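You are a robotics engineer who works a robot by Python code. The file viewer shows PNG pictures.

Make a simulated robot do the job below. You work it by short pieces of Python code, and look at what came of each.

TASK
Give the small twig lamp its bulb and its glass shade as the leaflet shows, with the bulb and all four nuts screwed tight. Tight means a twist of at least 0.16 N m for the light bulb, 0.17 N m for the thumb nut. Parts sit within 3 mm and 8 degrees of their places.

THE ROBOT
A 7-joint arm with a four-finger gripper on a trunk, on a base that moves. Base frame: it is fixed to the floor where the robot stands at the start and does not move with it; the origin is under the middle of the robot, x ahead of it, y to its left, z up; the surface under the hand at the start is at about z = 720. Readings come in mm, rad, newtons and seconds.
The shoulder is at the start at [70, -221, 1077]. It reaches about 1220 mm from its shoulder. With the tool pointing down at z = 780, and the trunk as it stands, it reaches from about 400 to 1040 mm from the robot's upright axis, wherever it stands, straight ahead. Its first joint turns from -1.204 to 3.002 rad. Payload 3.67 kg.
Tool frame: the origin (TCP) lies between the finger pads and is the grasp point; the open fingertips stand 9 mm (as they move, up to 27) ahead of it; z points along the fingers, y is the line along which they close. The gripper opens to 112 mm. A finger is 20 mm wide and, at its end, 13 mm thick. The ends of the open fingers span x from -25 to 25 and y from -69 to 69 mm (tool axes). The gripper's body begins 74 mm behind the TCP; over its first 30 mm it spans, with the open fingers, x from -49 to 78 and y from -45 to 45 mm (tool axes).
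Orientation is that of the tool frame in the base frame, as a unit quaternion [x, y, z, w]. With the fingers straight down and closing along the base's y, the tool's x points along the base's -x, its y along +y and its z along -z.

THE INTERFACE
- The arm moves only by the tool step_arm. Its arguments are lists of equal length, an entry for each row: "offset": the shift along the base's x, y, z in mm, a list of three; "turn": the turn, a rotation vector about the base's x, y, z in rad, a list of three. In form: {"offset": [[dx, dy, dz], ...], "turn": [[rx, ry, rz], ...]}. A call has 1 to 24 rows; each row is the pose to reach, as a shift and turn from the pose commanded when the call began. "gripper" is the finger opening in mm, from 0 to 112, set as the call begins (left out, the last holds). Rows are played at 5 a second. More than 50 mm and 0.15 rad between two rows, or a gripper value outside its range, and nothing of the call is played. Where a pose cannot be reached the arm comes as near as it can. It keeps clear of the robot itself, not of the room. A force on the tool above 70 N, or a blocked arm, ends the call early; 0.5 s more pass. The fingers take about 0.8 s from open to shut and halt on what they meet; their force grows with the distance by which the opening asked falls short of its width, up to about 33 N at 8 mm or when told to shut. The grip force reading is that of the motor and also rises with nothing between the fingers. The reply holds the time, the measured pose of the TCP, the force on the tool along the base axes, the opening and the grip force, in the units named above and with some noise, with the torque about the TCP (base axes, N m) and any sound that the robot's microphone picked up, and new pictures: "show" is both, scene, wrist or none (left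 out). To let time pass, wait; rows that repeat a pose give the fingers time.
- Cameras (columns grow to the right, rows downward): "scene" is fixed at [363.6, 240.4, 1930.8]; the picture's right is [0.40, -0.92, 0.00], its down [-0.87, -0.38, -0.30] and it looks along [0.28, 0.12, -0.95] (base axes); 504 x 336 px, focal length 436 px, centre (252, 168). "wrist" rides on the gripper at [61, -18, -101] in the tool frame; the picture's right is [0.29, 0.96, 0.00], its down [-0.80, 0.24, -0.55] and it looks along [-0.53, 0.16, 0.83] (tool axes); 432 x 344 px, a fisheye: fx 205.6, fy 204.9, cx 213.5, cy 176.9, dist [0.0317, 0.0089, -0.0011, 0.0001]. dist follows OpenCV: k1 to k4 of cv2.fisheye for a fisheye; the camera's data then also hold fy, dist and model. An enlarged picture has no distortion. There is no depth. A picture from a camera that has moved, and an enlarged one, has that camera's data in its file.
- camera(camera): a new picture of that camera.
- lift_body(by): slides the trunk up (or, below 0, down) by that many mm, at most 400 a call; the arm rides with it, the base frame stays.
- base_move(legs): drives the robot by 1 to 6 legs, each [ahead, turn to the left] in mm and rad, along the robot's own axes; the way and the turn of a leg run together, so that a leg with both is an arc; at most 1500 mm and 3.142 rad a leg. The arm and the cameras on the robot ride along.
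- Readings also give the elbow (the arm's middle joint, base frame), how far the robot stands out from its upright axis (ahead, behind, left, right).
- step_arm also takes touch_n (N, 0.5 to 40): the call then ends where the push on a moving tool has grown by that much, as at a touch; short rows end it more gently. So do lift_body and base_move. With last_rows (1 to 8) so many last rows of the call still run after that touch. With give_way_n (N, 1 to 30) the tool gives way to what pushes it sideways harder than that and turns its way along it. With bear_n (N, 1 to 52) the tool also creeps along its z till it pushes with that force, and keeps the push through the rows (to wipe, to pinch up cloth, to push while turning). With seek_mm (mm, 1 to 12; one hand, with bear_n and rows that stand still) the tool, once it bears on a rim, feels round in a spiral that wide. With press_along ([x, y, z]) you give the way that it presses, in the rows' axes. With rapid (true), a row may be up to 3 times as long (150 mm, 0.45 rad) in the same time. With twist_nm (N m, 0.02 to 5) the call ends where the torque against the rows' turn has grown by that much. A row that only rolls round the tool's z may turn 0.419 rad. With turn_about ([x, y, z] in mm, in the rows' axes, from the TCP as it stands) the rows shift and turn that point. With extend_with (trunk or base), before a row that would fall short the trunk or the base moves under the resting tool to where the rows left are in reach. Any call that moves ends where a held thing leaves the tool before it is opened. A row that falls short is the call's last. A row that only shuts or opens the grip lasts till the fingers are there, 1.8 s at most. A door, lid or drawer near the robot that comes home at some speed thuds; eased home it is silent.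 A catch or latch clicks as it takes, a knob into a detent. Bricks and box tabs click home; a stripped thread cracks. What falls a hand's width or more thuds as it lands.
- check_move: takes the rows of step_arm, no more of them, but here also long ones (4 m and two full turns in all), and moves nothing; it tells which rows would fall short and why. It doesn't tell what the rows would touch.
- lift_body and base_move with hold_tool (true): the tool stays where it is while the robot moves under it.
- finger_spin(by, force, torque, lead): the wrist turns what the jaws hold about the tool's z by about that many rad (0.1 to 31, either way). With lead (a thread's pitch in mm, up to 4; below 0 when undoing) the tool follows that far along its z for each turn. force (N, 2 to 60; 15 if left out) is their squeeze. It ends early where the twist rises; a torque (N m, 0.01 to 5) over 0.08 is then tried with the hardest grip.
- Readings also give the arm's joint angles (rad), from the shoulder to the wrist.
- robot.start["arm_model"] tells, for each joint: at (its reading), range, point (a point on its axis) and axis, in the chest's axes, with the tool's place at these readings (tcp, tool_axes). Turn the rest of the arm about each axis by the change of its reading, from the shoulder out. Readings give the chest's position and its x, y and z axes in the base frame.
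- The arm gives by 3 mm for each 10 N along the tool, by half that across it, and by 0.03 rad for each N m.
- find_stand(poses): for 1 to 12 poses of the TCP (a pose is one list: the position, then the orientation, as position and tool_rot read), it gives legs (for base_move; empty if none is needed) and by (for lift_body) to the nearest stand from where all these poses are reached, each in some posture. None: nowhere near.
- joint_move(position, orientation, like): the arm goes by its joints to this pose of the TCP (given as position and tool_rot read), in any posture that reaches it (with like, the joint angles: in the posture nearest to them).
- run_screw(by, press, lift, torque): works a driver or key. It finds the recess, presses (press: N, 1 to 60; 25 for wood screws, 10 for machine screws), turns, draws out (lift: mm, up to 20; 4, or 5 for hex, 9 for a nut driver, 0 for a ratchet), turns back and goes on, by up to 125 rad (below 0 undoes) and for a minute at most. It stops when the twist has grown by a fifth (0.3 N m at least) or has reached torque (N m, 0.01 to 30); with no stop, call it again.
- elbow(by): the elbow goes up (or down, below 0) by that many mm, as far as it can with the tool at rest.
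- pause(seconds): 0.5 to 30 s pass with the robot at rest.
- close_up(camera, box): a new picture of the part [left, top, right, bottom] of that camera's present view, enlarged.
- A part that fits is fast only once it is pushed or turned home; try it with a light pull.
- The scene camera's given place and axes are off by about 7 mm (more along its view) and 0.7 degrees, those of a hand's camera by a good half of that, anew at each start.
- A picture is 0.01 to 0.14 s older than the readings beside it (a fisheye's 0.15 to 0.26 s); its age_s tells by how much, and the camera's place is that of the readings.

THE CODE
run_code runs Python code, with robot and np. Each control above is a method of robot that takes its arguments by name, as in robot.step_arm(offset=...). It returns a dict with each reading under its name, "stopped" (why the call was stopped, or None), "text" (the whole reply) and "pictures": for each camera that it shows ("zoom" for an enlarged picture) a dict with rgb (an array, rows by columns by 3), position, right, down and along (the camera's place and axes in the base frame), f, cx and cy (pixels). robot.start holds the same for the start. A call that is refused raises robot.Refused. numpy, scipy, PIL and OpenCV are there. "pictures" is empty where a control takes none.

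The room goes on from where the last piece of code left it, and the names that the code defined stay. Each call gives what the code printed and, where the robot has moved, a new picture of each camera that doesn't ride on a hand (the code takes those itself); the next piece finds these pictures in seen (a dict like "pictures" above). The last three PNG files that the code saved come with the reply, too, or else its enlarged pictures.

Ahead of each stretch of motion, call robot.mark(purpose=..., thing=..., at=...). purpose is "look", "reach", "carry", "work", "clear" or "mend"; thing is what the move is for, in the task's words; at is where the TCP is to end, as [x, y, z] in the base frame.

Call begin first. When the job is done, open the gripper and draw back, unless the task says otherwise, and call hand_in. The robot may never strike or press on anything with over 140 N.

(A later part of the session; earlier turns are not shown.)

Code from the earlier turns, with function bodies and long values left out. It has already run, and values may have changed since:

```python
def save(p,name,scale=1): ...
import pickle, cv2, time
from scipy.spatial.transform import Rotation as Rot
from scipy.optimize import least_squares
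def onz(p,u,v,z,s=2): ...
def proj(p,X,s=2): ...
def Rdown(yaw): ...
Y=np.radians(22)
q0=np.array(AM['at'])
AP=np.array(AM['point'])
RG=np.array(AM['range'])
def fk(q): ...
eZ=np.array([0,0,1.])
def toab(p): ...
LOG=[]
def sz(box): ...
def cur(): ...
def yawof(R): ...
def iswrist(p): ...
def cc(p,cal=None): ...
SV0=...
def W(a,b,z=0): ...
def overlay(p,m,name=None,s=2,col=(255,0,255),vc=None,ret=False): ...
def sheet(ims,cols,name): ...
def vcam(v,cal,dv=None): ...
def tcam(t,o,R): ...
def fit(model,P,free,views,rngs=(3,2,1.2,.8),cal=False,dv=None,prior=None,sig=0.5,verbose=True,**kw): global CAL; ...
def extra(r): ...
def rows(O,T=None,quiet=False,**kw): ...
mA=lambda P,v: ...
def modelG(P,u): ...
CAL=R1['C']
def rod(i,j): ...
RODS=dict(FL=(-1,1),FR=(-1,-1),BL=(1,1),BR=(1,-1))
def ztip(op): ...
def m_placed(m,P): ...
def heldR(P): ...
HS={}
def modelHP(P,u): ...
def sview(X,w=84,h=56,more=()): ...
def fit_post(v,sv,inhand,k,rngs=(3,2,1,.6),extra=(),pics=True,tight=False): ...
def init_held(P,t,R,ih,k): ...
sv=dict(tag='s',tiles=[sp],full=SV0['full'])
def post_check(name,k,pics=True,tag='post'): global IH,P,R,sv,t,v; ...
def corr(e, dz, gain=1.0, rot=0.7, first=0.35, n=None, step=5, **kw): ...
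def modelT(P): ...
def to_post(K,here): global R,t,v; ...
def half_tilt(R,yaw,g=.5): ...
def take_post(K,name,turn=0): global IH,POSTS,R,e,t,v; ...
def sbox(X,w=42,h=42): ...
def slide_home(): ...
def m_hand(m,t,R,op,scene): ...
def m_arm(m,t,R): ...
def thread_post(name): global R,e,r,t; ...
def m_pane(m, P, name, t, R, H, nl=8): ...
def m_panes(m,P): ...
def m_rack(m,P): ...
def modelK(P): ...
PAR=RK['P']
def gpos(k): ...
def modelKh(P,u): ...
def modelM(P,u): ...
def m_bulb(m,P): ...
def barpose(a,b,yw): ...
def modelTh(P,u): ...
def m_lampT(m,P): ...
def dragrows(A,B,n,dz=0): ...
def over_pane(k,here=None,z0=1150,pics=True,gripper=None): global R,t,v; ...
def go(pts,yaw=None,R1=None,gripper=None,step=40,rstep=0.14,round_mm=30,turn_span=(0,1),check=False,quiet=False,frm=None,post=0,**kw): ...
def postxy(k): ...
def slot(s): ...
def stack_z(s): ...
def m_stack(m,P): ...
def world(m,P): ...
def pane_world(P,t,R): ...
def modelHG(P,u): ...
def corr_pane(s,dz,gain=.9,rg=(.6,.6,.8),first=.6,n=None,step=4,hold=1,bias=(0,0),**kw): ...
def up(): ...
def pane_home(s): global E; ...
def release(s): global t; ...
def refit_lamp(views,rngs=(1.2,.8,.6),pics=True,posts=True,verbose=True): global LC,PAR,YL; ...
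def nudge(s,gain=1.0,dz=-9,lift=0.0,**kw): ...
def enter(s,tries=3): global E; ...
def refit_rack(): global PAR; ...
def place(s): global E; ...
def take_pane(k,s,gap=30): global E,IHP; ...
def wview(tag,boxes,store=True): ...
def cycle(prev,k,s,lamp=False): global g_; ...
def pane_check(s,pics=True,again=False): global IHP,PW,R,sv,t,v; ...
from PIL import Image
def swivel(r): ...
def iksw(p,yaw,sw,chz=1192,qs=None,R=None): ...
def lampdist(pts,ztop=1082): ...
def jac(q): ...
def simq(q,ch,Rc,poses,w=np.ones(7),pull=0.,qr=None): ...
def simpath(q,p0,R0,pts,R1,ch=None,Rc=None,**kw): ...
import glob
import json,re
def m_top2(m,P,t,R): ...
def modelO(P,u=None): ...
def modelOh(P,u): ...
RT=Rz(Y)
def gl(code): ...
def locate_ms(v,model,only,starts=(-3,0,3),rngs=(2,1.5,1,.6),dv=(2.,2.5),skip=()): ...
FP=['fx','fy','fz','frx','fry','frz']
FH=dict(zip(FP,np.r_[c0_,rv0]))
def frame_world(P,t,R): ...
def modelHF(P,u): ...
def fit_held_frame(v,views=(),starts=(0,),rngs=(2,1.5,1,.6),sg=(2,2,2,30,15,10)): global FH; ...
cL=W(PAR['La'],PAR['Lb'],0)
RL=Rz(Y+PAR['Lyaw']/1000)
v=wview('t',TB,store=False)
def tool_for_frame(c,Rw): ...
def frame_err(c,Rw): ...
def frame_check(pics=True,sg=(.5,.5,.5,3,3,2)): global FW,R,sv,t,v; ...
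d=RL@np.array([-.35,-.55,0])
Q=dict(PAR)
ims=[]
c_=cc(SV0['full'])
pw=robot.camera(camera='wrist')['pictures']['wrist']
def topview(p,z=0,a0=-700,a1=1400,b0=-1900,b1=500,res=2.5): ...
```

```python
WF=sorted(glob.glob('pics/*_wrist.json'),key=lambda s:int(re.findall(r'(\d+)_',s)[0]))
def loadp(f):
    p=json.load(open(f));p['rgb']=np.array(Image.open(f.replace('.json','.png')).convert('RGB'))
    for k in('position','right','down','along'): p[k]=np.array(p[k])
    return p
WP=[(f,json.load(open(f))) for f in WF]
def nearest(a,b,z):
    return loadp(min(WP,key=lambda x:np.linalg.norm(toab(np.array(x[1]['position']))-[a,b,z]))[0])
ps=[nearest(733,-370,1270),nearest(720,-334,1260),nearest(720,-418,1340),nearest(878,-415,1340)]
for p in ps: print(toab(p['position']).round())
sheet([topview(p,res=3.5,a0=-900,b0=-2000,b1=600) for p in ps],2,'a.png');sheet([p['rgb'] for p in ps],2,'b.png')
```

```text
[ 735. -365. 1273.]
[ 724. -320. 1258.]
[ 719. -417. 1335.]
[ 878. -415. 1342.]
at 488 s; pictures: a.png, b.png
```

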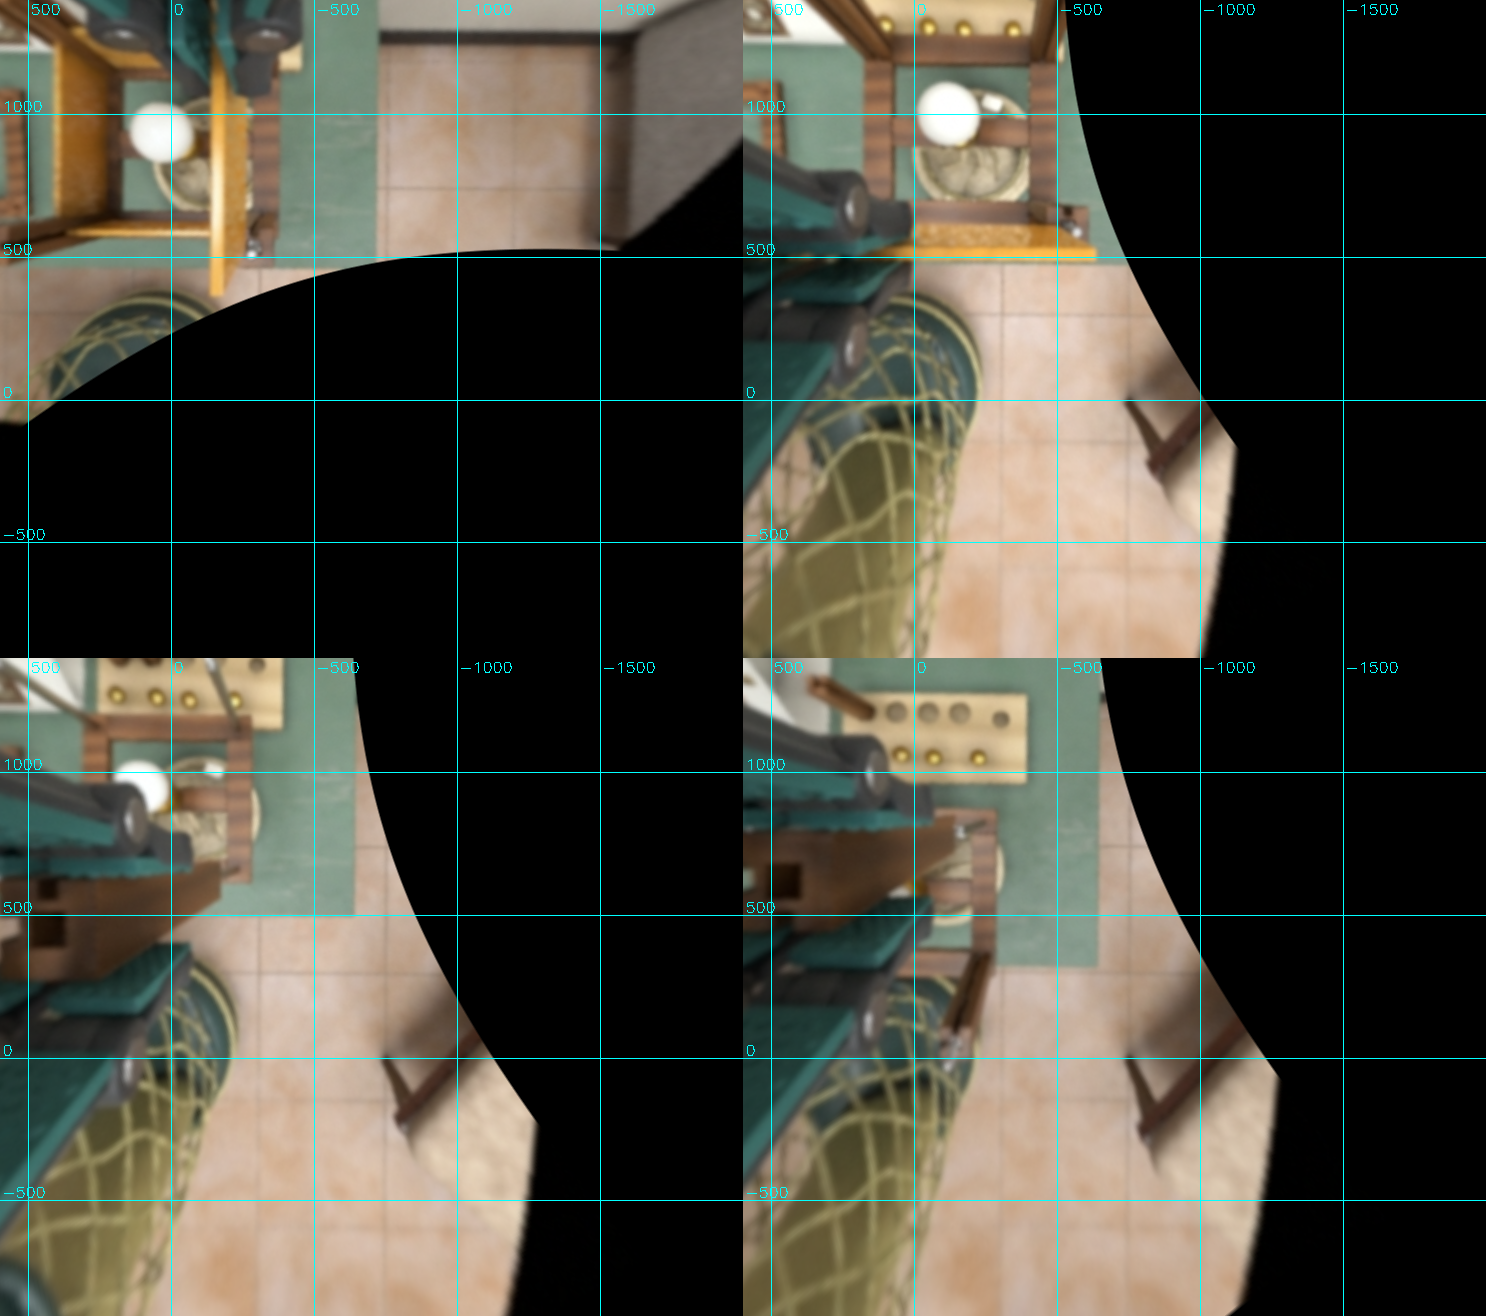

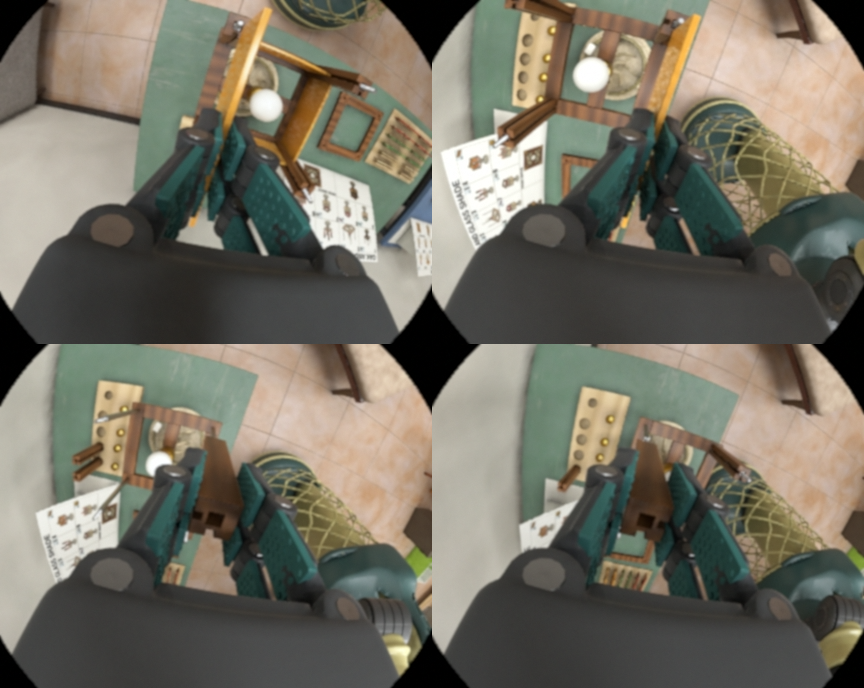

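```python
NUTS=['N1','N2','N3','N4']
PAR.update(N1a=953.,N1b=-147.,N2a=952.,N2b=-209.,N3a=950.,N3b=-258.,N4a=950.,N4b=-320.,Nr=11.5,Nh=18.,Nk=12.,Nn=7.)
def m_nut(m,P,name,t,R,n=16):
    # origin: middle of the top face, z up
    m.at(name+'T',t,R);m.circ((0,0,0),P['Nr'],n)
    m.name=name+'B';m.circ((0,0,-P['Nk']),P['Nr'],n)
    m.name=name+'S';m.cyl((0,0,0),(0,0,-P['Nk']),P['Nr'],2,.12)
    m.name=name+'N';m.circ((0,0,-P['Nh']),P['Nn'],10);m.cyl((0,0,-P['Nk']),(0,0,-P['Nh']),P['Nn'],1,.2)
    for k in range(4):
        m.at('x',t,R@Rz(k*np.pi/8));w=P['Nr']*.72;m.box((0,0,-P['Nk']/2),(w,w,P['Nk']/2+.2));w=P['Nn']*.72;m.box((0,0,-P['Nh']/2),(w,w,P['Nh']/2+.2))
ONTRAY=list(NUTS);DONE={}
def nutpos(k,P=None):
    P=P or PAR;return W(P[k+'a'],P[k+'b'],P['Yz']+P['Nh'])
PAR.update(Fa=.6,Fb=.8,Fz=1067.6,Fy=.5)
def world2(m,P):
    world(m,P);Rl=Rz(Y+P['Lyaw']/1000);c=W(P['La'],P['Lb'],0)
    m_top2(m,P,c+Rl@np.array([P['Fa'],P['Fb'],P['Fz']]),Rl@Rz(P['Fy']/1000))
    for k in ONTRAY: m_nut(m,P,k,nutpos(k,P),np.eye(3))
    for k,z in DONE.items(): i,j=RODS[k];m_nut(m,P,'D'+k,c+Rl@np.array([i*P['Ls'],j*P['Ls'],z]),np.eye(3))
def modelN(P,u):
    m=M();world2(m,P);m_hand(m,HS['t'],HS['R'],LOG[-1][0]['opening'],not iswrist(u['full']));return m.done()
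def wbox(X,w=40,full=None):
    p=full or robot.camera(camera='wrist')['pictures']['wrist'];u,v_=proj(cc(p),X,1);u=np.clip(u,w/2,432-w/2);v_=np.clip(v_,w/2,344-w/2);return [float(x) for x in(u-w/2,v_-w/2,u+w/2,v_+w/2)]
dv_=v['dv'].copy()
vn=wview('n',[wbox(nutpos(k),36,pw) for k in NUTS[1:]]+[[110,0,220,110],[100,60,210,170]],store=False);vn['dv']=dv_
sn=dict(tag='s',tiles=[sz(sbox(nutpos(k),24,18)) for k in NUTS[:2]],full=SV0['full'])
m_=modelN(PAR,vn)
sheet([overlay(x,m_,s=1,ret=True,vc=tcam(x,*vcam(vn,CAL,vn['dv']))) for x in vn['tiles'][:4]]+[overlay(x,modelN(PAR,sn),s=1,ret=True) for x in sn['tiles']],3,'a.png')
```

```text
at 488 s; pictures: a.png
```

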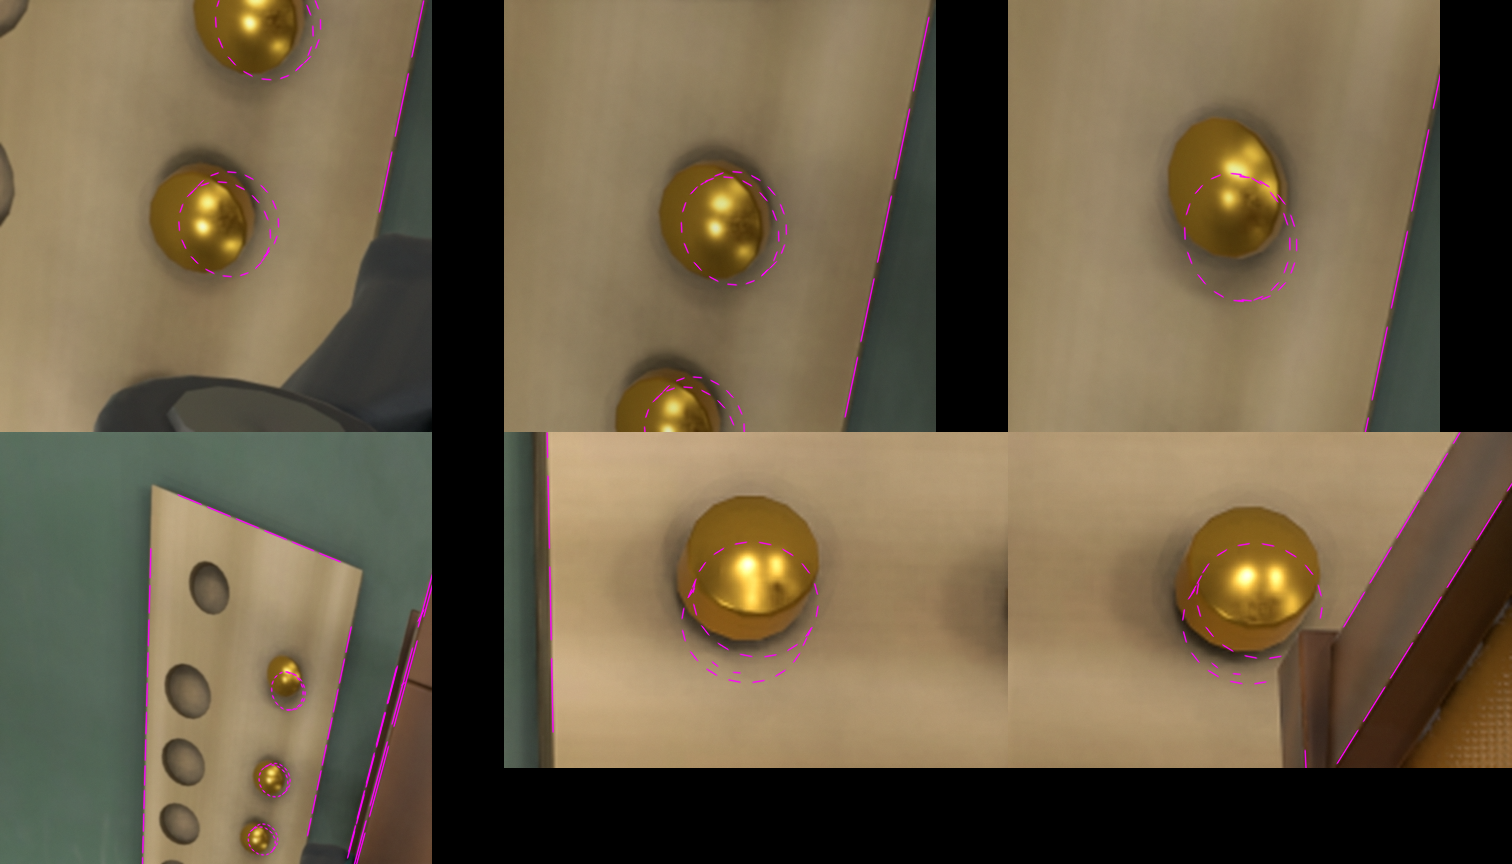

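```python
PAR.update(N1a=962.,N1b=-146.,N2a=959.,N2b=-208.5,N3a=955.,N3b=-258.5,N4a=951.,N4b=-330.,Nr=12.,Nh=18.,Nk=12.)
fr=[k+s for k in NUTS for s in'ab']+['Nr','Nh','Nk']
F_=fit(modelN,PAR,fr,[vn,sn],rngs=(2.5,1.5,1,.7),only=['N1T','N2T','N3T','N4T','N1B','N2B','N1S','N2S','tray'],dv=(1,1.5))
sheet([overlay(x,F_['m'][0],s=1,ret=True,vc=tcam(x,*vcam(vn,CAL,F_['D'][0]))) for x in vn['tiles'][:4]]+[overlay(x,F_['m'][1],s=1,ret=True) for x in sn['tiles']],3,'a.png');print(F_['D'][0],dv_)
```

```text
n [73, 57] med [0.15, 0.21]
N1a=961.65(0.21), N1b=-146.82(0.10), N2a=958.64(0.18), N2b=-208.30(0.11), N3a=954.47(0.16), N3b=-258.38(0.16), N4a=950.42(0.19), N4b=-329.68(0.20), Nr=12.22(0.03), Nh=18.06(0.44), Nk=10.57(0.22)
[ 0.38 -0.39  0.61 -0.18 -0.6  -0.38] [ 0.05  0.78 -0.05 -3.1  -2.53  1.35]
at 488 s; pictures: a.png
```

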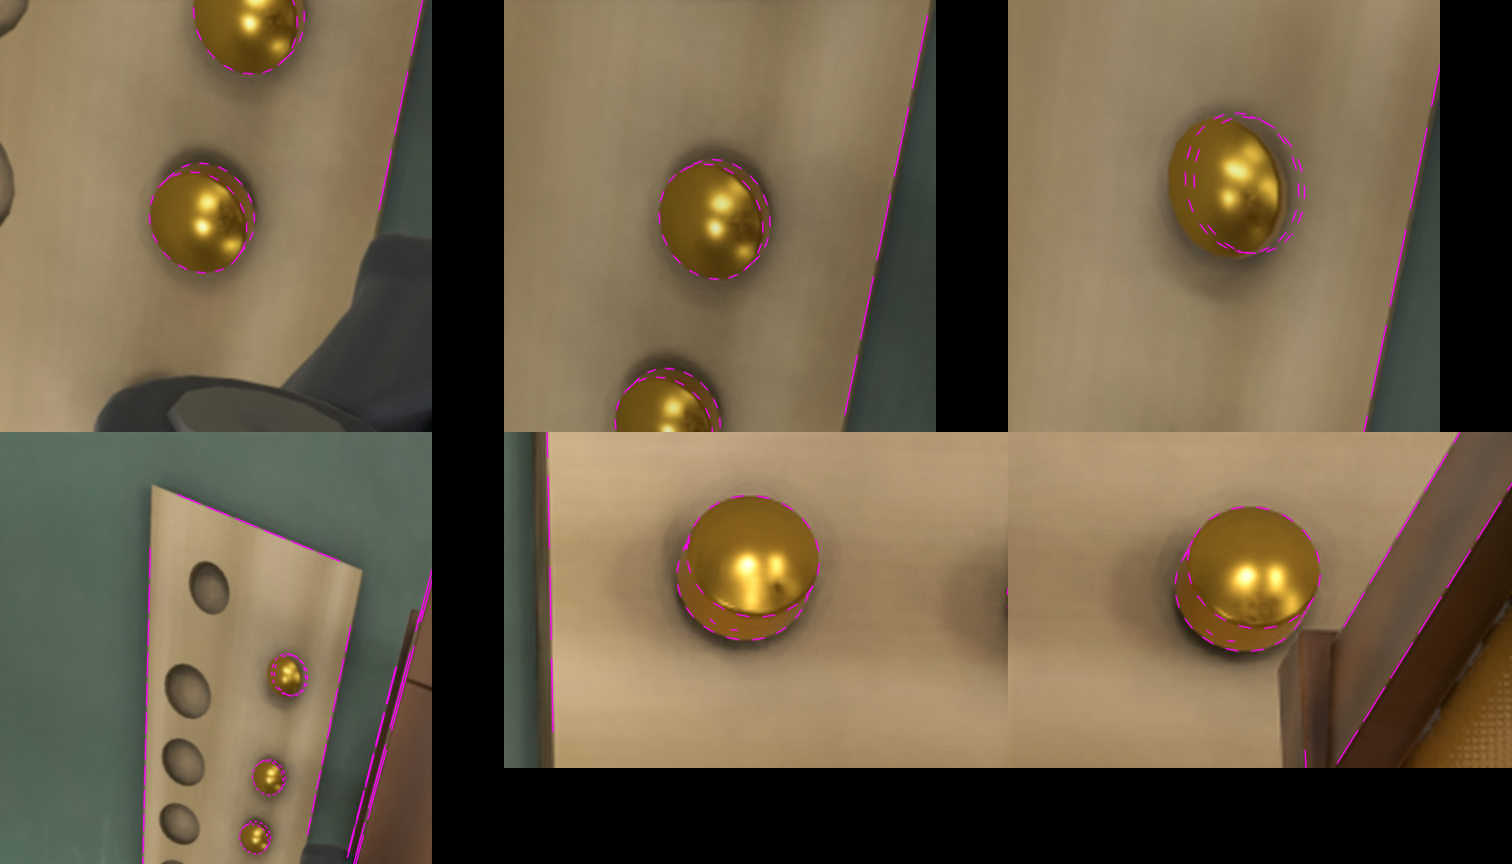

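```python
for k in fr: PAR[k]=F_['P'][k]
PAR['N4a']=954.6;PAR['N4b']=-330.5;vn['dv']=F_['D'][0]
F_=fit(modelN,PAR,['N4a','N4b'],[vn],rngs=(2,1,.7),only=['N4T']);PAR['N4a']=F_['P']['N4a'];PAR['N4b']=F_['P']['N4b']
L1=np.linalg.norm(AP[3]-AP[1]);L2=np.linalg.norm(AP[5]-AP[3]);print(L1,L2)
def boxdist(X):
    d1=np.linalg.norm(np.maximum(abs(X-[784.6,-272.4,978.5])-[96.3,96.3,89.5],0),axis=-1);d2=np.linalg.norm(np.maximum(abs(X-[784.1,-273,1070])-[92.5,92.5,16],0),axis=-1);return np.minimum(d1,d2)
ff=np.linspace(0,1,80)[:,None]
def clear_sw(sh,wr,sw):
    D=np.linalg.norm(wr-sh);d=(wr-sh)/D;u=eZ-d*d[2];u/=np.linalg.norm(u);rt=np.cross(d,u);x=(L1**2-L2**2+D**2)/(2*D);h=np.sqrt(max(L1**2-x*x,0))
    el=sh+d*x+h*(np.cos(sw)*u+np.sin(sw)*rt);f=(el-wr)/L2
    return min(boxdist(wr+ff*(el-wr)).min()-47,boxdist(sh+ff*(el-sh)).min()-58),np.degrees(np.arccos(f[2]))
for sz_ in(1192,1385):
  for sa,sb in[(254,-149),(400,-149),(480,-149),(540,-50),(400,-400),(500,-400),(550,-400),(450,-600),(520,-600),(490,-660)]:
    sh=np.array([sa,sb,sz_],float)
    print(sz_,sa,sb,[round(min(clear_sw(sh,np.array([PAR[k+'a'],PAR[k+'b'],989.]),np.radians(sw))[0] for k in NUTS)) for sw in(-60,-40,-20,0,20,40,60,80)],'tilt@0',round(clear_sw(sh,np.array([955,-258,989.]),0)[1]))
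```

```text
n [9] med [0.57]
N4a=954.41(0.10), N4b=-330.28(0.12)
521.2994916552288 481.42237172777914
1192 254 -149 [-47, -34, -25, -28, -38, -47, -47, -47] tilt@0 29
1192 400 -149 [0, 5, 8, 3, -10, -25, -47, -47] tilt@0 14
1192 480 -149 [18, 22, 23, 16, 3, -14, -38, -47] tilt@0 5
1192 540 -50 [27, 27, 27, 18, 0, -27, -47, -47] tilt@0 3
1192 400 -400 [-47, -26, -8, 5, 7, 7, -2, -8] tilt@0 15
1192 500 -400 [-34, -10, 9, 21, 25, 24, 21, 17] tilt@0 4
1192 550 -400 [-27, -2, 16, 27, 27, 27, 26, 21] tilt@0 1
1192 450 -600 [-47, -47, -20, -1, 15, 24, 26, 25] tilt@0 19
1192 520 -600 [-47, -42, -12, 10, 26, 27, 27, 27] tilt@0 13
1192 490 -660 [-47, -47, -22, 0, 19, 27, 27, 27] tilt@0 19
1385 254 -149 [-34, -21, -14, -16, -25, -41, -47, -47] tilt@0 23
1385 400 -149 [4, 16, 20, 15, 5, -13, -34, -47] tilt@0 6
1385 480 -149 [22, 27, 27, 27, 17, -1, -22, -47] tilt@0 3
1385 540 -50 [27, 27, 27, 27, 13, -11, -37, -47] tilt@0 6
1385 400 -400 [-39, -10, 7, 17, 19, 15, 6, -12] tilt@0 7
1385 500 -400 [-22, 5, 22, 27, 27, 27, 24, 14] tilt@0 5
1385 550 -400 [-17, 11, 27, 27, 27, 27, 27, 20] tilt@0 10
1385 450 -600 [-47, -31, -6, 10, 22, 27, 27, 22] tilt@0 11
1385 520 -600 [-47, -26, 2, 20, 27, 27, 27, 27] tilt@0 5
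1385 490 -660 [-47, -34, -8, 10, 24, 27, 27, 27] tilt@0 12
at 488 s; pictures: none, as the robot has not moved
```

```python
for q4 in(2.0,2.2,2.3,2.4,2.45,2.51):
    q=np.array(q0,float).copy();q[3]=q4;p_=fk(q)[2];print(q4,round(np.linalg.norm(p_[5]-p_[1])),end='; ')
print()
ST=[np.array([784+i*80,-273+j*80,1317.]) for i,j in RODS.values()]
for sz_ in(1200,1300,1380):
  for sa in(400,450,500,540):
    for sb in(50,150,250):
        sh=np.array([sa,sb,sz_],float);Dm=min(np.linalg.norm(sh-s) for s in ST)
        if Dm<410: continue
        print(sz_,sa,sb,'D',round(Dm),[round(min(clear_sw(sh,np.array([PAR[k+'a'],PAR[k+'b'],989.]),np.radians(sw))[0] for k in NUTS)) for sw in(-80,-60,-40,-30,-20,-10,0,10)],'tilt@-20',round(clear_sw(sh,np.array([961,-147,989.]),-.35)[1]))
print()
for sz_ in(1100,1200,1300):
  for sa,sb in[(450,-680),(480,-640),(420,-700),(500,-580)]:
    sh=np.array([sa,sb,sz_],float);Dm=min(np.linalg.norm(sh-s) for s in ST)
    print(sz_,sa,sb,'D',round(Dm),[round(min(clear_sw(sh,np.array([PAR[k+'a'],PAR[k+'b'],989.]),np.radians(sw))[0] for k in NUTS)) for sw in(20,30,40,50,60,70,80,90)])
```

```text
2.0 603; 2.2 520; 2.3 477; 2.4 432; 2.45 409; 2.51 382; 
1200 400 150 D 473 [14, 13, 9, 5, -1, -9, -17, -27] tilt@-20 27
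1200 400 250 D 550 [8, 5, 0, -5, -12, -19, -27, -37] tilt@-20 31
1200 450 150 D 443 [27, 27, 21, 15, 9, 1, -8, -19] tilt@-20 24
1200 450 250 D 524 [26, 23, 14, 8, 1, -8, -18, -28] tilt@-20 28
1200 500 150 D 416 [27, 27, 27, 24, 17, 9, 0, -12] tilt@-20 21
1200 500 250 D 502 [27, 27, 25, 18, 11, 2, -9, -21] tilt@-20 25
1200 540 250 D 487 [27, 27, 27, 25, 17, 8, -3, -15] tilt@-20 23
1300 400 150 D 459 [9, 14, 12, 9, 4, -3, -11, -20] tilt@-20 23
1300 400 250 D 538 [2, 4, 1, -3, -8, -14, -22, -30] tilt@-20 28
1300 450 150 D 427 [27, 27, 23, 18, 13, 7, -2, -12] tilt@-20 20
1300 450 250 D 511 [21, 21, 15, 10, 4, -3, -12, -22] tilt@-20 24
1300 500 250 D 488 [27, 27, 25, 20, 13, 6, -4, -14] tilt@-20 21
1300 540 250 D 473 [27, 27, 27, 26, 19, 12, 2, -9] tilt@-20 19
1380 400 150 D 463 [3, 12, 11, 9, 5, -1, -8, -16] tilt@-20 21
1380 400 250 D 541 [-7, 0, -1, -4, -8, -14, -21, -28] tilt@-20 26
1380 450 150 D 431 [22, 26, 22, 19, 14, 8, 1, -8] tilt@-20 18
1380 450 250 D 515 [14, 17, 13, 10, 5, -2, -10, -19] tilt@-20 22
1380 500 250 D 492 [27, 27, 24, 19, 14, 7, -2, -11] tilt@-20 19
1380 540 250 D 477 [27, 27, 27, 26, 20, 13, 4, -6] tilt@-20 18

1100 450 -680 D 467 [2, 11, 17, 22, 26, 27, 27, 26]
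1100 480 -640 D 424 [11, 18, 24, 27, 27, 27, 27, 27]
1100 420 -700 D 498 [-7, 1, 7, 12, 16, 18, 21, 20]
1100 500 -580 D 374 [16, 22, 26, 27, 27, 27, 27, 27]
1200 450 -680 D 430 [11, 18, 23, 27, 27, 27, 27, 26]
1200 480 -640 D 382 [19, 25, 27, 27, 27, 27, 27, 27]
1200 420 -700 D 463 [2, 8, 14, 18, 20, 19, 17, 15]
1200 500 -580 D 327 [24, 27, 27, 27, 27, 27, 27, 27]
1300 450 -680 D 414 [15, 20, 25, 27, 27, 27, 26, 23]
1300 480 -640 D 364 [23, 27, 27, 27, 27, 27, 27, 26]
1300 420 -700 D 449 [6, 12, 16, 18, 19, 18, 12, 6]
1300 500 -580 D 306 [27, 27, 27, 27, 27, 27, 27, 26]
at 488 s; pictures: none, as the robot has not moved
```

```python
r0=LOG[-1][0];b0=toab(np.r_[r0['robot x, y, heading'][:2],0]);h0=r0['robot x, y, heading'][2]-Y;dh=np.arctan2(r0['chest axes'][0][1],r0['chest axes'][0][0])-r0['robot x, y, heading'][2];print(b0,np.degrees(h0),dh)
def arc_pose(s,th,f=1.):
    s*=f;th*=f;ch=s*np.sinc(th/2/np.pi);return b0[:2]+ch*np.array([np.cos(h0+th/2),np.sin(h0+th/2)]),h0+th
def chest_of(ab_,hd,z): return W(*ab_,z),Rz(Y+hd+dh)
def sw_of(pts):
    sh,el,wr=pts[1],pts[3],pts[5];d=(wr-sh)/np.linalg.norm(wr-sh);u=eZ-d*d[2];u/=np.linalg.norm(u);return np.degrees(np.arctan2((el-sh)@np.cross(d,u),(el-sh)@u))
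def clr(pts):
    P_=np.array([toab(p) for p in pts]);return min(boxdist(P_[5]+ff*(P_[3]-P_[5])).min()-47,boxdist(P_[1]+ff*(P_[3]-P_[1])).min()-58)
def marg(q): return np.minimum(q-RG[:,0],RG[:,1]-q)
def trips(q,ch,Rc,p,Rm,order,yawS=112,verbose=True):
    for k,s in order:
        g=toab(nutpos(k))+[0,0,13];S_=np.array([784+RODS[s][0]*80,-273+RODS[s][1]*80,1099.]);h=toab(p)
        o,n=simpath(q,p,Rm,[W(h[0],h[1],max(h[2],1150)),W(g[0]+12,g[1],1150),W(g[0]+8,g[1],850),W(*g)],Rdown(np.radians(112)).as_matrix(),ch,Rc,round_mm=40)
        q=o[-1][0];a=(k,n,q.round(2),'sw',round(sw_of(o[-1][1])),'clr',round(min(clr(x[1]) for x in o)),'q6max',round(max(x[0][5] for x in o),2))
        o,n=simpath(q,W(*g),Rdown(np.radians(112)).as_matrix(),[W(g[0]+8,g[1],850),W(g[0]+12,g[1],1150),W(S_[0],S_[1],1150),W(*S_)],Rdown(np.radians(yawS)).as_matrix(),ch,Rc,round_mm=40)
        q=o[-1][0];p=W(*S_);Rm=Rdown(np.radians(yawS)).as_matrix()
        if verbose: print('   ',*a,'|',s,q.round(2),'sw',round(sw_of(o[-1][1])),'marg',marg(q).min().round(2))
pH=W(965,-208,1200)
for s_,th in[(270,.93),(260,.85)]:
    ab_,hd=arc_pose(s_,th);ch,Rc=chest_of(ab_,hd,1192);print('base',ab_.round(),round(np.degrees(hd)),'shoulder',toab(ch+Rc@AP[1]).round())
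    for sw0 in(0,-20,-40,-55):
        q,e,pts=iksw(pH,112,sw0,qs=np.array([2.7,.3,-.3,1.7,.5,-1.4,-2.]));qa=q.copy()
        for f in np.linspace(0,1,25): o=simq(q,*chest_of(*arc_pose(s_,th,f),1192),[(pH,Rdown(np.radians(112)).as_matrix())]);q=o[-1][0]
        print(' start',sw0,round(e,1),qa.round(2),'-> after drive',q.round(2),round(sw_of(o[-1][1])))
        trips(q,ch,Rc,pH,Rdown(np.radians(112)).as_matrix(),[('N1','FL'),('N2','FR'),('N3','BL'),('N4','BR')])
```

```text
[113.78  38.16   0.  ] 18.622707674775366 0.004843823601428876
base [297. 223.] 72 shoulder [ 529.  222. 1192.]
 start 0 0.0 [ 2.68  0.19 -0.37  1.6   0.   -1.05 -1.65] -> after drive [ 3.55  0.18 -1.9   1.87 -0.39 -1.   -2.01] 20
    N1 11 [ 3.75  0.82 -2.22  2.   -0.48 -0.19 -1.83] sw 5 clr 24 q6max -0.19 | FL [ 3.58 -0.13 -2.23  2.32 -0.65 -0.75 -2.11] sw 25 marg -0.62
    N2 16 [ 3.88  0.76 -2.32  1.9  -0.55 -0.28 -1.88] sw 9 clr 0 q6max -0.28 | FR [ 3.77 -0.08 -2.29  1.97 -0.67 -0.89 -2.27] sw 30 marg -0.8
    N3 16 [ 3.98  0.7  -2.38  1.82 -0.6  -0.36 -1.92] sw 12 clr -12 q6max -0.36 | BL [ 3.6   0.12 -2.03  2.13 -0.52 -0.76 -1.98] sw 21 marg -0.63
    N4 14 [ 4.1   0.64 -2.43  1.67 -0.64 -0.48 -1.99] sw 17 clr -24 q6max -0.48 | BR [ 3.78  0.16 -2.15  1.81 -0.57 -0.92 -2.15] sw 26 marg -0.81
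 start -20 0.0 [ 2.56 -0.02 -0.61  1.6   0.38 -1.09 -1.94] -> after drive [ 3.3   0.29 -2.06  1.87 -0.01 -0.95 -2.34] 1
    N1 11 [ 3.65  0.87 -2.21  2.    0.05 -0.17 -2.32] sw 0 clr 31 q6max -0.17 | FL [ 3.38  0.05 -2.39  2.32 -0.21 -0.62 -2.53] sw 7 marg -0.41
    N2 16 [ 3.76  0.84 -2.33  1.9  -0.   -0.25 -2.35] sw 0 clr 10 q6max -0.25 | FR [ 3.58  0.13 -2.49  1.97 -0.25 -0.76 -2.63] sw 10 marg -0.61
    N3 16 [ 3.84  0.81 -2.41  1.82 -0.04 -0.31 -2.38] sw 1 clr 2 q6max -0.31 | BL [ 3.36  0.25 -2.16  2.13 -0.07 -0.68 -2.4 ] sw 3 marg -0.39
    N4 14 [ 3.96  0.78 -2.52  1.67 -0.09 -0.41 -2.42] sw 2 clr -5 q6max -0.41 | BR [ 3.57  0.33 -2.33  1.81 -0.13 -0.82 -2.5 ] sw 6 marg -0.6
 start -40 0.0 [ 2.4  -0.2  -0.88  1.6   0.71 -1.23 -2.18] -> after drive [ 3.07  0.42 -2.18  1.87  0.35 -0.99 -2.66] -18
    N1 11 [ 3.53  0.92 -2.18  2.    0.57 -0.2  -2.8 ] sw -7 clr 38 q6max -0.2 | FL [ 3.22  0.23 -2.49  2.32  0.23 -0.63 -2.97] sw -8 marg -0.26
    N2 16 [ 3.62  0.92 -2.32  1.9   0.53 -0.28 -2.83] sw -9 clr 18 q6max -0.28 | FR [ 3.44  0.34 -2.65  1.97  0.2  -0.75 -3.02] sw -8 marg -0.47
    N3 16 [ 3.7   0.92 -2.43  1.82  0.51 -0.34 -2.85] sw -10 clr 13 q6max -0.34 | BL [ 3.15  0.41 -2.25  2.13  0.38 -0.72 -2.82] sw -15 marg -0.18
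    N4 14 [ 3.81  0.92 -2.57  1.67  0.46 -0.45 -2.85] sw -12 clr 9 q6max -0.45 | BR [ 3.38  0.52 -2.48  1.81  0.32 -0.84 -2.88] sw -14 marg -0.41
 start -55 0.0 [ 2.24 -0.29 -1.11  1.6   0.92 -1.37 -2.32] -> after drive [ 2.89  0.54 -2.27  1.87  0.61 -1.09 -2.88] -33
    N1 11 [ 3.34  1.   -2.12  2.    1.04 -0.31 -3.2 ] sw -16 clr 39 q6max -0.31 | FL [ 3.1   0.4  -2.56  2.32  0.56 -0.71 -3.29] sw -21 marg -0.29
    N2 16 [ 3.42  1.02 -2.27  1.9   0.98 -0.4  -3.19] sw -20 clr 27 q6max -0.4 | FR [ 3.35  0.52 -2.76  1.97  0.53 -0.83 -3.31] sw -22 marg -0.38
    N3 16 [ 3.49  1.05 -2.4   1.82  0.95 -0.47 -3.19] sw -23 clr 23 q6max -0.47 | BL [ 2.97  0.54 -2.31  2.13  0.68 -0.83 -3.09] sw -29 marg -0.08
    N4 14 [ 3.65  1.07 -2.6   1.67  0.88 -0.56 -3.15] sw -25 clr 21 q6max -0.56 | BR [ 3.24  0.68 -2.57  1.81  0.62 -0.94 -3.12] sw -29 marg -0.27
base [298. 210.] 67 shoulder [ 530.  190. 1192.]
 start 0 0.0 [ 2.68  0.19 -0.37  1.6   0.   -1.05 -1.65] -> after drive [ 3.5   0.2  -1.79  1.92 -0.37 -0.98 -1.98] 19
    N1 11 [ 3.59  0.89 -2.05  2.04 -0.45 -0.15 -1.81] sw 4 clr 26 q6max -0.15 | FL [ 3.55 -0.11 -2.14  2.38 -0.64 -0.72 -2.08] sw 24 marg -0.59
    N2 16 [ 3.74  0.84 -2.18  1.96 -0.51 -0.23 -1.86] sw 7 clr 5 q6max -0.23 | FR [ 3.74 -0.04 -2.22  2.04 -0.67 -0.86 -2.24] sw 29 marg -0.77
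    N3 16 [ 3.86  0.79 -2.27  1.88 -0.56 -0.3  -1.89] sw 10 clr -6 q6max -0.3 | BL [ 3.55  0.15 -1.93  2.19 -0.51 -0.74 -1.95] sw 20 marg -0.58
    N4 14 [ 4.    0.73 -2.35  1.74 -0.61 -0.42 -1.96] sw 14 clr -18 q6max -0.42 | BR [ 3.73  0.2  -2.07  1.88 -0.56 -0.88 -2.12] sw 25 marg -0.76
 start -20 0.0 [ 2.56 -0.02 -0.61  1.6   0.38 -1.09 -1.94] -> after drive [ 3.24  0.27 -1.94  1.92  0.01 -0.93 -2.32] 0
    N1 11 [ 3.5   0.92 -2.02  2.04  0.07 -0.13 -2.3 ] sw -1 clr 32 q6max -0.13 | FL [ 3.33  0.05 -2.28  2.38 -0.2  -0.6  -2.52] sw 7 marg -0.37
    N2 16 [ 3.62  0.89 -2.16  1.96  0.03 -0.2  -2.34] sw 0 clr 13 q6max -0.2 | FR [ 3.53  0.14 -2.4   2.04 -0.24 -0.73 -2.62] sw 9 marg -0.56
    N3 16 [ 3.71  0.87 -2.26  1.88 -0.01 -0.26 -2.38] sw 0 clr 5 q6max -0.26 | BL [ 3.3   0.25 -2.04  2.19 -0.05 -0.66 -2.38] sw 2 marg -0.33
    N4 14 [ 3.84  0.85 -2.39  1.74 -0.05 -0.36 -2.41] sw 1 clr -2 q6max -0.36 | BR [ 3.5   0.34 -2.22  1.88 -0.12 -0.79 -2.49] sw 5 marg -0.53
 start -40 0.0 [ 2.4  -0.2  -0.88  1.6   0.71 -1.23 -2.18] -> after drive [ 3.    0.38 -2.06  1.92  0.37 -0.98 -2.65] -19
    N1 11 [ 3.39  0.94 -1.98  2.04  0.59 -0.16 -2.79] sw -5 clr 37 q6max -0.16 | FL [ 3.16  0.21 -2.38  2.38  0.25 -0.61 -2.96] sw -8 marg -0.2
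    N2 16 [ 3.48  0.95 -2.13  1.96  0.56 -0.24 -2.83] sw -8 clr 19 q6max -0.24 | FR [ 3.37  0.34 -2.54  2.04  0.22 -0.73 -3.03] sw -8 marg -0.4
    N3 16 [ 3.55  0.96 -2.24  1.88  0.54 -0.3  -2.86] sw -9 clr 14 q6max -0.3 | BL [ 3.07  0.38 -2.12  2.19  0.4  -0.71 -2.8 ] sw -15 marg -0.1
    N4 14 [ 3.66  0.97 -2.39  1.74  0.51 -0.4  -2.87] sw -12 clr 12 q6max -0.4 | BR [ 3.28  0.51 -2.35  1.88  0.34 -0.82 -2.88] sw -14 marg -0.31
 start -55 0.0 [ 2.24 -0.29 -1.11  1.6   0.92 -1.37 -2.32] -> after drive [ 2.8   0.48 -2.13  1.92  0.62 -1.08 -2.87] -33
    N1 11 [ 3.2   0.99 -1.91  2.04  1.06 -0.25 -3.2 ] sw -14 clr 39 q6max -0.25 | FL [ 3.02  0.36 -2.44  2.38  0.57 -0.69 -3.29] sw -21 marg -0.28
    N2 16 [ 3.26  1.02 -2.05  1.96  1.01 -0.34 -3.2 ] sw -18 clr 27 q6max -0.34 | FR [ 3.25  0.51 -2.63  2.04  0.54 -0.81 -3.32] sw -22 marg -0.32
    N3 16 [ 3.31  1.05 -2.17  1.88  0.98 -0.42 -3.2 ] sw -21 clr 23 q6max -0.42 | BL [ 2.88  0.49 -2.17  2.19  0.69 -0.82 -3.07] sw -29 marg -0.07
    N4 14 [ 3.43  1.09 -2.35  1.74  0.92 -0.52 -3.18] sw -25 clr 22 q6max -0.52 | BR [ 3.12  0.66 -2.41  1.88  0.63 -0.91 -3.12] sw -29 marg -0.15
at 488 s; pictures: none, as the robot has not moved
```

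```python
def iksw2(p,yaw,sw,ch,Rc,qs):
    Rm=Rdown(np.radians(yaw)).as_matrix()
    def f(q):
        a,b,pts=fk(q);return np.r_[Rc@a+ch-p,300*Rot.from_matrix(Rc@b@Rm.T).as_rotvec(),3*(sw_of(pts@Rc.T+ch)-sw)]
    s=least_squares(f,qs,bounds=(RG[:,0]-1,RG[:,1]+1));return s.x,np.linalg.norm(s.fun)
ORD=[('N1','FL'),('N2','FR'),('N3','BL'),('N4','BR')];R112=Rdown(np.radians(112)).as_matrix();pH=W(965,-208,1150)
ch,Rc=chest_of(*arc_pose(270,.93),1192)
for sw0 in(-50,-70,-90):
    q,e=iksw2(pH,112,sw0,ch,Rc,np.array([2.5,.8,-2.1,1.87,.9,-1.2,-3.]));print('left',sw0,round(e,1),q.round(2));trips(q,ch,Rc,pH,R112,ORD)
for ab_,hd,z in[((305,-490),20,1192),((300,-490),25,1150),((310,-470),15,1150)]:
    ch,Rc=chest_of(ab_,np.radians(hd),z);print('right',ab_,hd,z,toab(ch+Rc@AP[1]).round())
    for sw0 in(60,85):
        q,e=iksw2(pH,112,sw0,ch,Rc,np.array([2.3,.7,.9,1.8,-1.3,-1.5,0.]));print(' sw',sw0,round(e,1),q.round(2));trips(q,ch,Rc,pH,R112,ORD)
```

```text
left -50 0.0 [ 2.67  0.74 -2.28  1.91  0.91 -1.19 -3.12]
    N1 11 [ 2.81  1.11 -1.86  2.    1.42 -0.59 -3.43] sw -36 clr 39 q6max -0.59 | FL [ 2.92  0.66 -2.63  2.32  0.9  -0.93 -3.62] sw -41 marg -0.62
    N2 16 [ 2.94  1.17 -2.05  1.9   1.36 -0.65 -3.41] sw -39 clr 31 q6max -0.65 | FR [ 3.24  0.78 -2.9   1.97  0.87 -1.02 -3.59] sw -42 marg -0.59
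    N3 16 [ 3.02  1.23 -2.2   1.82  1.33 -0.73 -3.4 ] sw -43 clr 27 q6max -0.73 | BL [ 2.73  0.72 -2.33  2.13  0.96 -1.04 -3.33] sw -47 marg -0.32
    N4 14 [ 3.22  1.31 -2.49  1.67  1.3  -0.83 -3.37] sw -48 clr 27 q6max -0.83 | BR [ 3.07  0.89 -2.66  1.81  0.93 -1.12 -3.34] sw -47 marg -0.34
left -70 0.0 [ 2.36  0.92 -2.27  1.91  1.14 -1.44 -3.28]
    N1 11 [ 2.35  1.15 -1.59  2.    1.57 -0.81 -3.45] sw -50 clr 39 q6max -0.81 | FL [ 2.59  1.05 -2.62  2.32  1.18 -1.34 -3.89] sw -70 marg -0.88
    N2 16 [ 2.45  1.23 -1.74  1.9   1.51 -0.85 -3.45] sw -52 clr 31 q6max -0.85 | FR [ 3.17  1.32 -3.25  1.97  1.31 -1.55 -3.87] sw -81 marg -0.86
    N3 16 [ 2.45  1.31 -1.82  1.82  1.5  -0.92 -3.44] sw -57 clr 27 q6max -0.92 | BL [ 2.29  0.98 -2.25  2.13  1.23 -1.41 -3.53] sw -73 marg -0.53
    N4 14 [ 2.56  1.42 -2.01  1.67  1.48 -1.02 -3.41] sw -62 clr 27 q6max -1.02 | BR [ 2.5   1.34 -2.58  1.81  1.37 -1.62 -3.56] sw -85 marg -0.56
left -90 0.0 [ 1.95  1.08 -2.14  1.91  1.33 -1.72 -3.37]
    N1 11 [ 1.93  1.13 -1.33  2.    1.67 -1.   -3.44] sw -63 clr 39 q6max -1.0 | FL [ 2.04  1.31 -2.28  2.32  1.31 -1.68 -4.  ] sw -91 marg -0.99
    N2 16 [ 2.05  1.24 -1.46  1.9   1.6  -0.99 -3.45] sw -62 clr 31 q6max -0.99 | FR [ 2.07  1.64 -2.36  1.97  1.49 -1.85 -3.92] sw -102 marg -0.92
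    N3 16 [ 2.16  1.32 -1.6   1.82  1.56 -1.   -3.45] sw -62 clr 27 q6max -1.0 | BL [ 1.99  1.09 -2.11  2.13  1.32 -1.6  -3.59] sw -85 marg -0.59
    N4 14 [ 2.26  1.43 -1.75  1.67  1.53 -1.06 -3.41] sw -66 clr 27 q6max -1.06 | BR [ 2.09  1.43 -2.27  1.81  1.46 -1.74 -3.58] sw -94 marg -0.58
right (305, -490) 20 1192 [ 447. -673. 1192.]
 sw 60 0.0 [ 2.17  0.37  1.14  1.69 -1.03 -1.35 -0.08]
    N1 11 [ 1.75  0.15  0.91  1.56 -1.35 -0.95  0.05] sw 55 clr 29 q6max -0.95 | FL [ 2.27  0.22  1.21  2.11 -1.02 -1.11  0.41] sw 52 marg 0.41
    N2 16 [ 1.77  0.26  0.88  1.69 -1.41 -0.93  0.09] sw 55 clr 30 q6max -0.93 | FR [ 2.36  0.52  1.15  2.4  -1.07 -1.12  0.4 ] sw 56 marg 0.11
    N3 16 [ 1.79  0.34  0.86  1.78 -1.47 -0.91  0.11] sw 55 clr 27 q6max -0.91 | BL [ 2.19  0.32  1.13  1.88 -1.05 -1.22  0.12] sw 56 marg 0.63
    N4 14 [ 1.82  0.47  0.82  1.89 -1.54 -0.91  0.11] sw 56 clr 27 q6max -0.91 | BR [ 2.28  0.62  1.05  2.15 -1.12 -1.23  0.08] sw 61 marg 0.36
 sw 85 0.0 [ 1.83  0.44  1.58  1.69 -1.32 -1.66  0.05]
    N1 11 [ 1.45  0.3   1.33  1.56 -1.69 -1.29  0.08] sw 83 clr 33 q6max -1.29 | FL [ 1.85  0.29  1.59  2.11 -1.29 -1.52  0.6 ] sw 80 marg 0.41
    N2 16 [ 1.44  0.41  1.33  1.69 -1.72 -1.3   0.09] sw 83 clr 31 q6max -1.3 | FR [ 1.86  0.6   1.63  2.4  -1.25 -1.54  0.59] sw 83 marg 0.11
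    N3 16 [ 1.43  0.51  1.34  1.78 -1.75 -1.31  0.09] sw 84 clr 27 q6max -1.31 | BL [ 1.79  0.4   1.57  1.88 -1.35 -1.59  0.27] sw 84 marg 0.41
    N4 14 [ 1.42  0.65  1.34  1.89 -1.79 -1.31  0.07] sw 84 clr 26 q6max -1.31 | BR [ 1.8   0.72  1.59  2.15 -1.33 -1.62  0.22] sw 87 marg 0.36
right (300, -490) 25 1150 [ 458. -660. 1150.]
 sw 60 0.0 [ 2.24  0.46  1.1   1.7  -0.99 -1.39 -0.09]
    N1 11 [ 1.83  0.26  0.88  1.64 -1.31 -0.96  0.07] sw 54 clr 32 q6max -0.96 | FL [ 2.35  0.31  1.18  2.12 -0.94 -1.15  0.39] sw 51 marg 0.4
    N2 16 [ 1.86  0.37  0.86  1.76 -1.38 -0.94  0.1 ] sw 54 clr 31 q6max -0.94 | FR [ 2.46  0.62  1.13  2.41 -0.97 -1.19  0.37] sw 57 marg 0.11
    N3 16 [ 1.88  0.46  0.83  1.86 -1.43 -0.93  0.12] sw 55 clr 27 q6max -0.93 | BL [ 2.26  0.41  1.09  1.9  -1.   -1.26  0.11] sw 56 marg 0.61
    N4 14 [ 1.9   0.59  0.79  1.96 -1.51 -0.93  0.11] sw 56 clr 27 q6max -0.93 | BR [ 2.37  0.72  1.02  2.16 -1.06 -1.3   0.07] sw 62 marg 0.35
 sw 85 0.0 [ 1.89  0.54  1.58  1.7  -1.27 -1.7   0.06]
    N1 11 [ 1.51  0.42  1.33  1.64 -1.64 -1.31  0.11] sw 81 clr 35 q6max -1.31 | FL [ 1.92  0.39  1.6   2.12 -1.21 -1.54  0.6 ] sw 79 marg 0.4
    N2 16 [ 1.5   0.53  1.34  1.76 -1.68 -1.32  0.12] sw 82 clr 31 q6max -1.32 | FR [ 1.95  0.7   1.64  2.41 -1.14 -1.56  0.59] sw 82 marg 0.11
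    N3 16 [ 1.49  0.63  1.35  1.86 -1.71 -1.33  0.12] sw 83 clr 27 q6max -1.33 | BL [ 1.86  0.5   1.57  1.9  -1.28 -1.62  0.28] sw 84 marg 0.38
    N4 14 [ 1.48  0.77  1.35  1.96 -1.74 -1.33  0.09] sw 83 clr 27 q6max -1.33 | BR [ 1.88  0.82  1.6   2.16 -1.26 -1.66  0.23] sw 87 marg 0.35
right (310, -470) 15 1150 [ 436. -665. 1150.]
 sw 60 0.0 [ 2.19  0.31  1.21  1.65 -0.99 -1.4  -0.13]
    N1 11 [ 1.79  0.1   0.95  1.58 -1.31 -0.99  0.02] sw 56 clr 25 q6max -0.99 | FL [ 2.31  0.19  1.29  2.08 -0.95 -1.16  0.34] sw 51 marg 0.43
    N2 16 [ 1.82  0.21  0.93  1.71 -1.37 -0.97  0.05] sw 56 clr 26 q6max -0.97 | FR [ 2.38  0.51  1.24  2.37 -0.98 -1.18  0.32] sw 56 marg 0.14
    N3 16 [ 1.83  0.3   0.91  1.8  -1.42 -0.96  0.07] sw 56 clr 24 q6max -0.96 | BL [ 2.21  0.27  1.2   1.85 -1.   -1.27  0.07] sw 56 marg 0.66
    N4 14 [ 1.85  0.43  0.88  1.91 -1.49 -0.96  0.06] sw 58 clr 25 q6max -0.96 | BR [ 2.29  0.58  1.14  2.11 -1.05 -1.29  0.02] sw 61 marg 0.4
 sw 85 0.0 [ 1.87  0.36  1.63  1.65 -1.28 -1.7   0.01]
    N1 11 [ 1.49  0.24  1.35  1.58 -1.65 -1.34  0.06] sw 83 clr 29 q6max -1.34 | FL [ 1.9   0.23  1.65  2.08 -1.22 -1.55  0.55] sw 79 marg 0.43
    N2 16 [ 1.48  0.36  1.36  1.71 -1.69 -1.35  0.07] sw 84 clr 29 q6max -1.35 | FR [ 1.9   0.55  1.7   2.37 -1.16 -1.57  0.53] sw 83 marg 0.14
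    N3 16 [ 1.47  0.45  1.37  1.8  -1.72 -1.36  0.07] sw 85 clr 26 q6max -1.36 | BL [ 1.83  0.33  1.62  1.85 -1.3  -1.63  0.23] sw 84 marg 0.37
    N4 14 [ 1.46  0.6   1.38  1.91 -1.75 -1.37  0.04] sw 85 clr 25 q6max -1.37 | BR [ 1.83  0.65  1.65  2.11 -1.27 -1.66  0.18] sw 87 marg 0.34
at 488 s; pictures: none, as the robot has not moved
```

```python
BT=np.array([302.,-478.]);HT=np.radians(20.)
def to_now(p,Rm):
    Rr=Rz(h0-HT);return W(*b0[:2],0)+Rr@(p-W(*BT,0)),Rr@Rm
t_,R_=cur()
def chk(seq):
    O=[(p-t_).tolist() for p,Rm in seq];T=[Rot.from_matrix(Rm@R_.T).as_rotvec().tolist() for p,Rm in seq];return robot.check_move(offset=O,turn=T)['text']
rdy=to_now(W(967,-330,1180),R112);print('ready pose now',toab(rdy[0]).round(),np.degrees(yawof(rdy[1])))
for k,s in[('N4','FR'),('N1','FL'),('N2','BR')]:
    g=toab(nutpos(k))+[0,0,13];S_=np.array([784+RODS[s][0]*80,-273+RODS[s][1]*80,1097.])
    seq=[(t_+[0,0,90],R_),rdy]+[to_now(W(*x),R112) for x in[(g[0],g[1],1150),g,(g[0],g[1],1150),(S_[0],S_[1],1150),S_]]
    print(k,s,chk(seq))
dlt=BT-b0[:2];L_=np.linalg.norm(dlt);dirb=np.arctan2(-dlt[1],-dlt[0]);legs=[[0.,float(dirb-h0)],[-float(L_),0.],[0.,float(HT-dirb)]];print(legs)
h=toab(t_);o,n=simpath(LOG[-1][0]['joint angles'],t_,R_,[W(h[0],h[1],1180),rdy[0]],rdy[1]);qR=o[-1][0];print(n,qR.round(2),round(sw_of(o[-1][1])),toab(o[-1][1][3]).round(),min(clr(x[1]) for x in o))
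ch,Rc=chest_of(BT,HT,1192);trips(qR,ch,Rc,W(967,-330,1180),R112,[('N4','FR'),('N3','BL'),('N2','FL'),('N1','BR')])
# the arm's sweep during the drive
worst=1e9;amax=0
for f in np.linspace(0,3,91):
    hd=h0+min(f,1)*legs[0][1]+max(f-2,0)*legs[2][1];ab_=b0[:2]+np.clip(f-1,0,1)*dlt;ch,Rc=chest_of(ab_,hd,1192);pts=fk(qR)[2]@Rc.T+ch;worst=min(worst,clr(pts));amax=max(amax,max(toab(p)[0] for p in pts))
print('sweep clearance',worst,'amax',amax)
print([x[0]['text'] for x in LOG if 8<x[0]['clock']<10][:1])
```

```text
ready pose now [ 782.  170. 1180.] 110.62270767477537
N4 FR every row is in reach
N1 FL every row is in reach
N2 BR every row is in reach
[[0.0, 1.5954435410430166], [-549.4038429650936, 0.0], [0.0, -1.571405255205398]]
13 [ 2.26  0.62  1.11  1.87 -1.05 -1.4  -0.14] 64 [ 674. -295. 1464.] 176.5717627170349
    N4 10 [ 1.81  0.5   0.83  1.9  -1.56 -0.92  0.1 ] sw 57 clr 27 q6max -0.92 | FR [ 2.36  0.55  1.14  2.42 -1.07 -1.13  0.39] sw 56 marg 0.09
    N3 16 [ 1.8   0.36  0.85  1.8  -1.47 -0.91  0.1 ] sw 55 clr 27 q6max -0.91 | BL [ 2.19  0.34  1.12  1.9  -1.06 -1.21  0.11] sw 56 marg 0.61
    N2 13 [ 1.79  0.27  0.86  1.7  -1.41 -0.91  0.08] sw 54 clr 29 q6max -0.91 | FL [ 2.3   0.23  1.19  2.13 -1.01 -1.1   0.4 ] sw 51 marg 0.39
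    N1 16 [ 1.76  0.16  0.88  1.58 -1.33 -0.93  0.05] sw 54 clr 29 q6max -0.93 | BR [ 2.29  0.64  1.04  2.16 -1.12 -1.23  0.07] sw 61 marg 0.35
sweep clearance 128.47898189239496 amax 965.9178231707745
["clock: 8.6\nposition: [684.0, 300.6, 1186.4]\ntool_rot: [-0.459, 0.888, 0.002, 0.0]\nft_force: [-0.5, 0.3, 0.6]\nft_torque: [-0.04, -0.03, 0.01]\nopening: 111.9\ngrasp_force: 0.1\njoint angles: [2.922, 0.243, 0.162, 2.098, -0.346, -0.888, 0.093]\nelbow: [475.8, -37.7, 1681.9]\njoints allow a turn about the tool's z of: [1.92, -3.84]\ntrunk travel left (down, up): [-645.0, 195.0]\nrobot x, y, heading: [91.1, 78.2, 0.709]\nstands out: [658.0, 280.0, 300.0, 415.0]\nchest position: [91.4, 78.9, 1196.8]\nchest axes: [[0.7558, 0.6548, -0.0001], [-0.6548, 0.7558, -0.0001], [0.0, 0.0001, 1.0]]"]
at 488 s; pictures: scene
```

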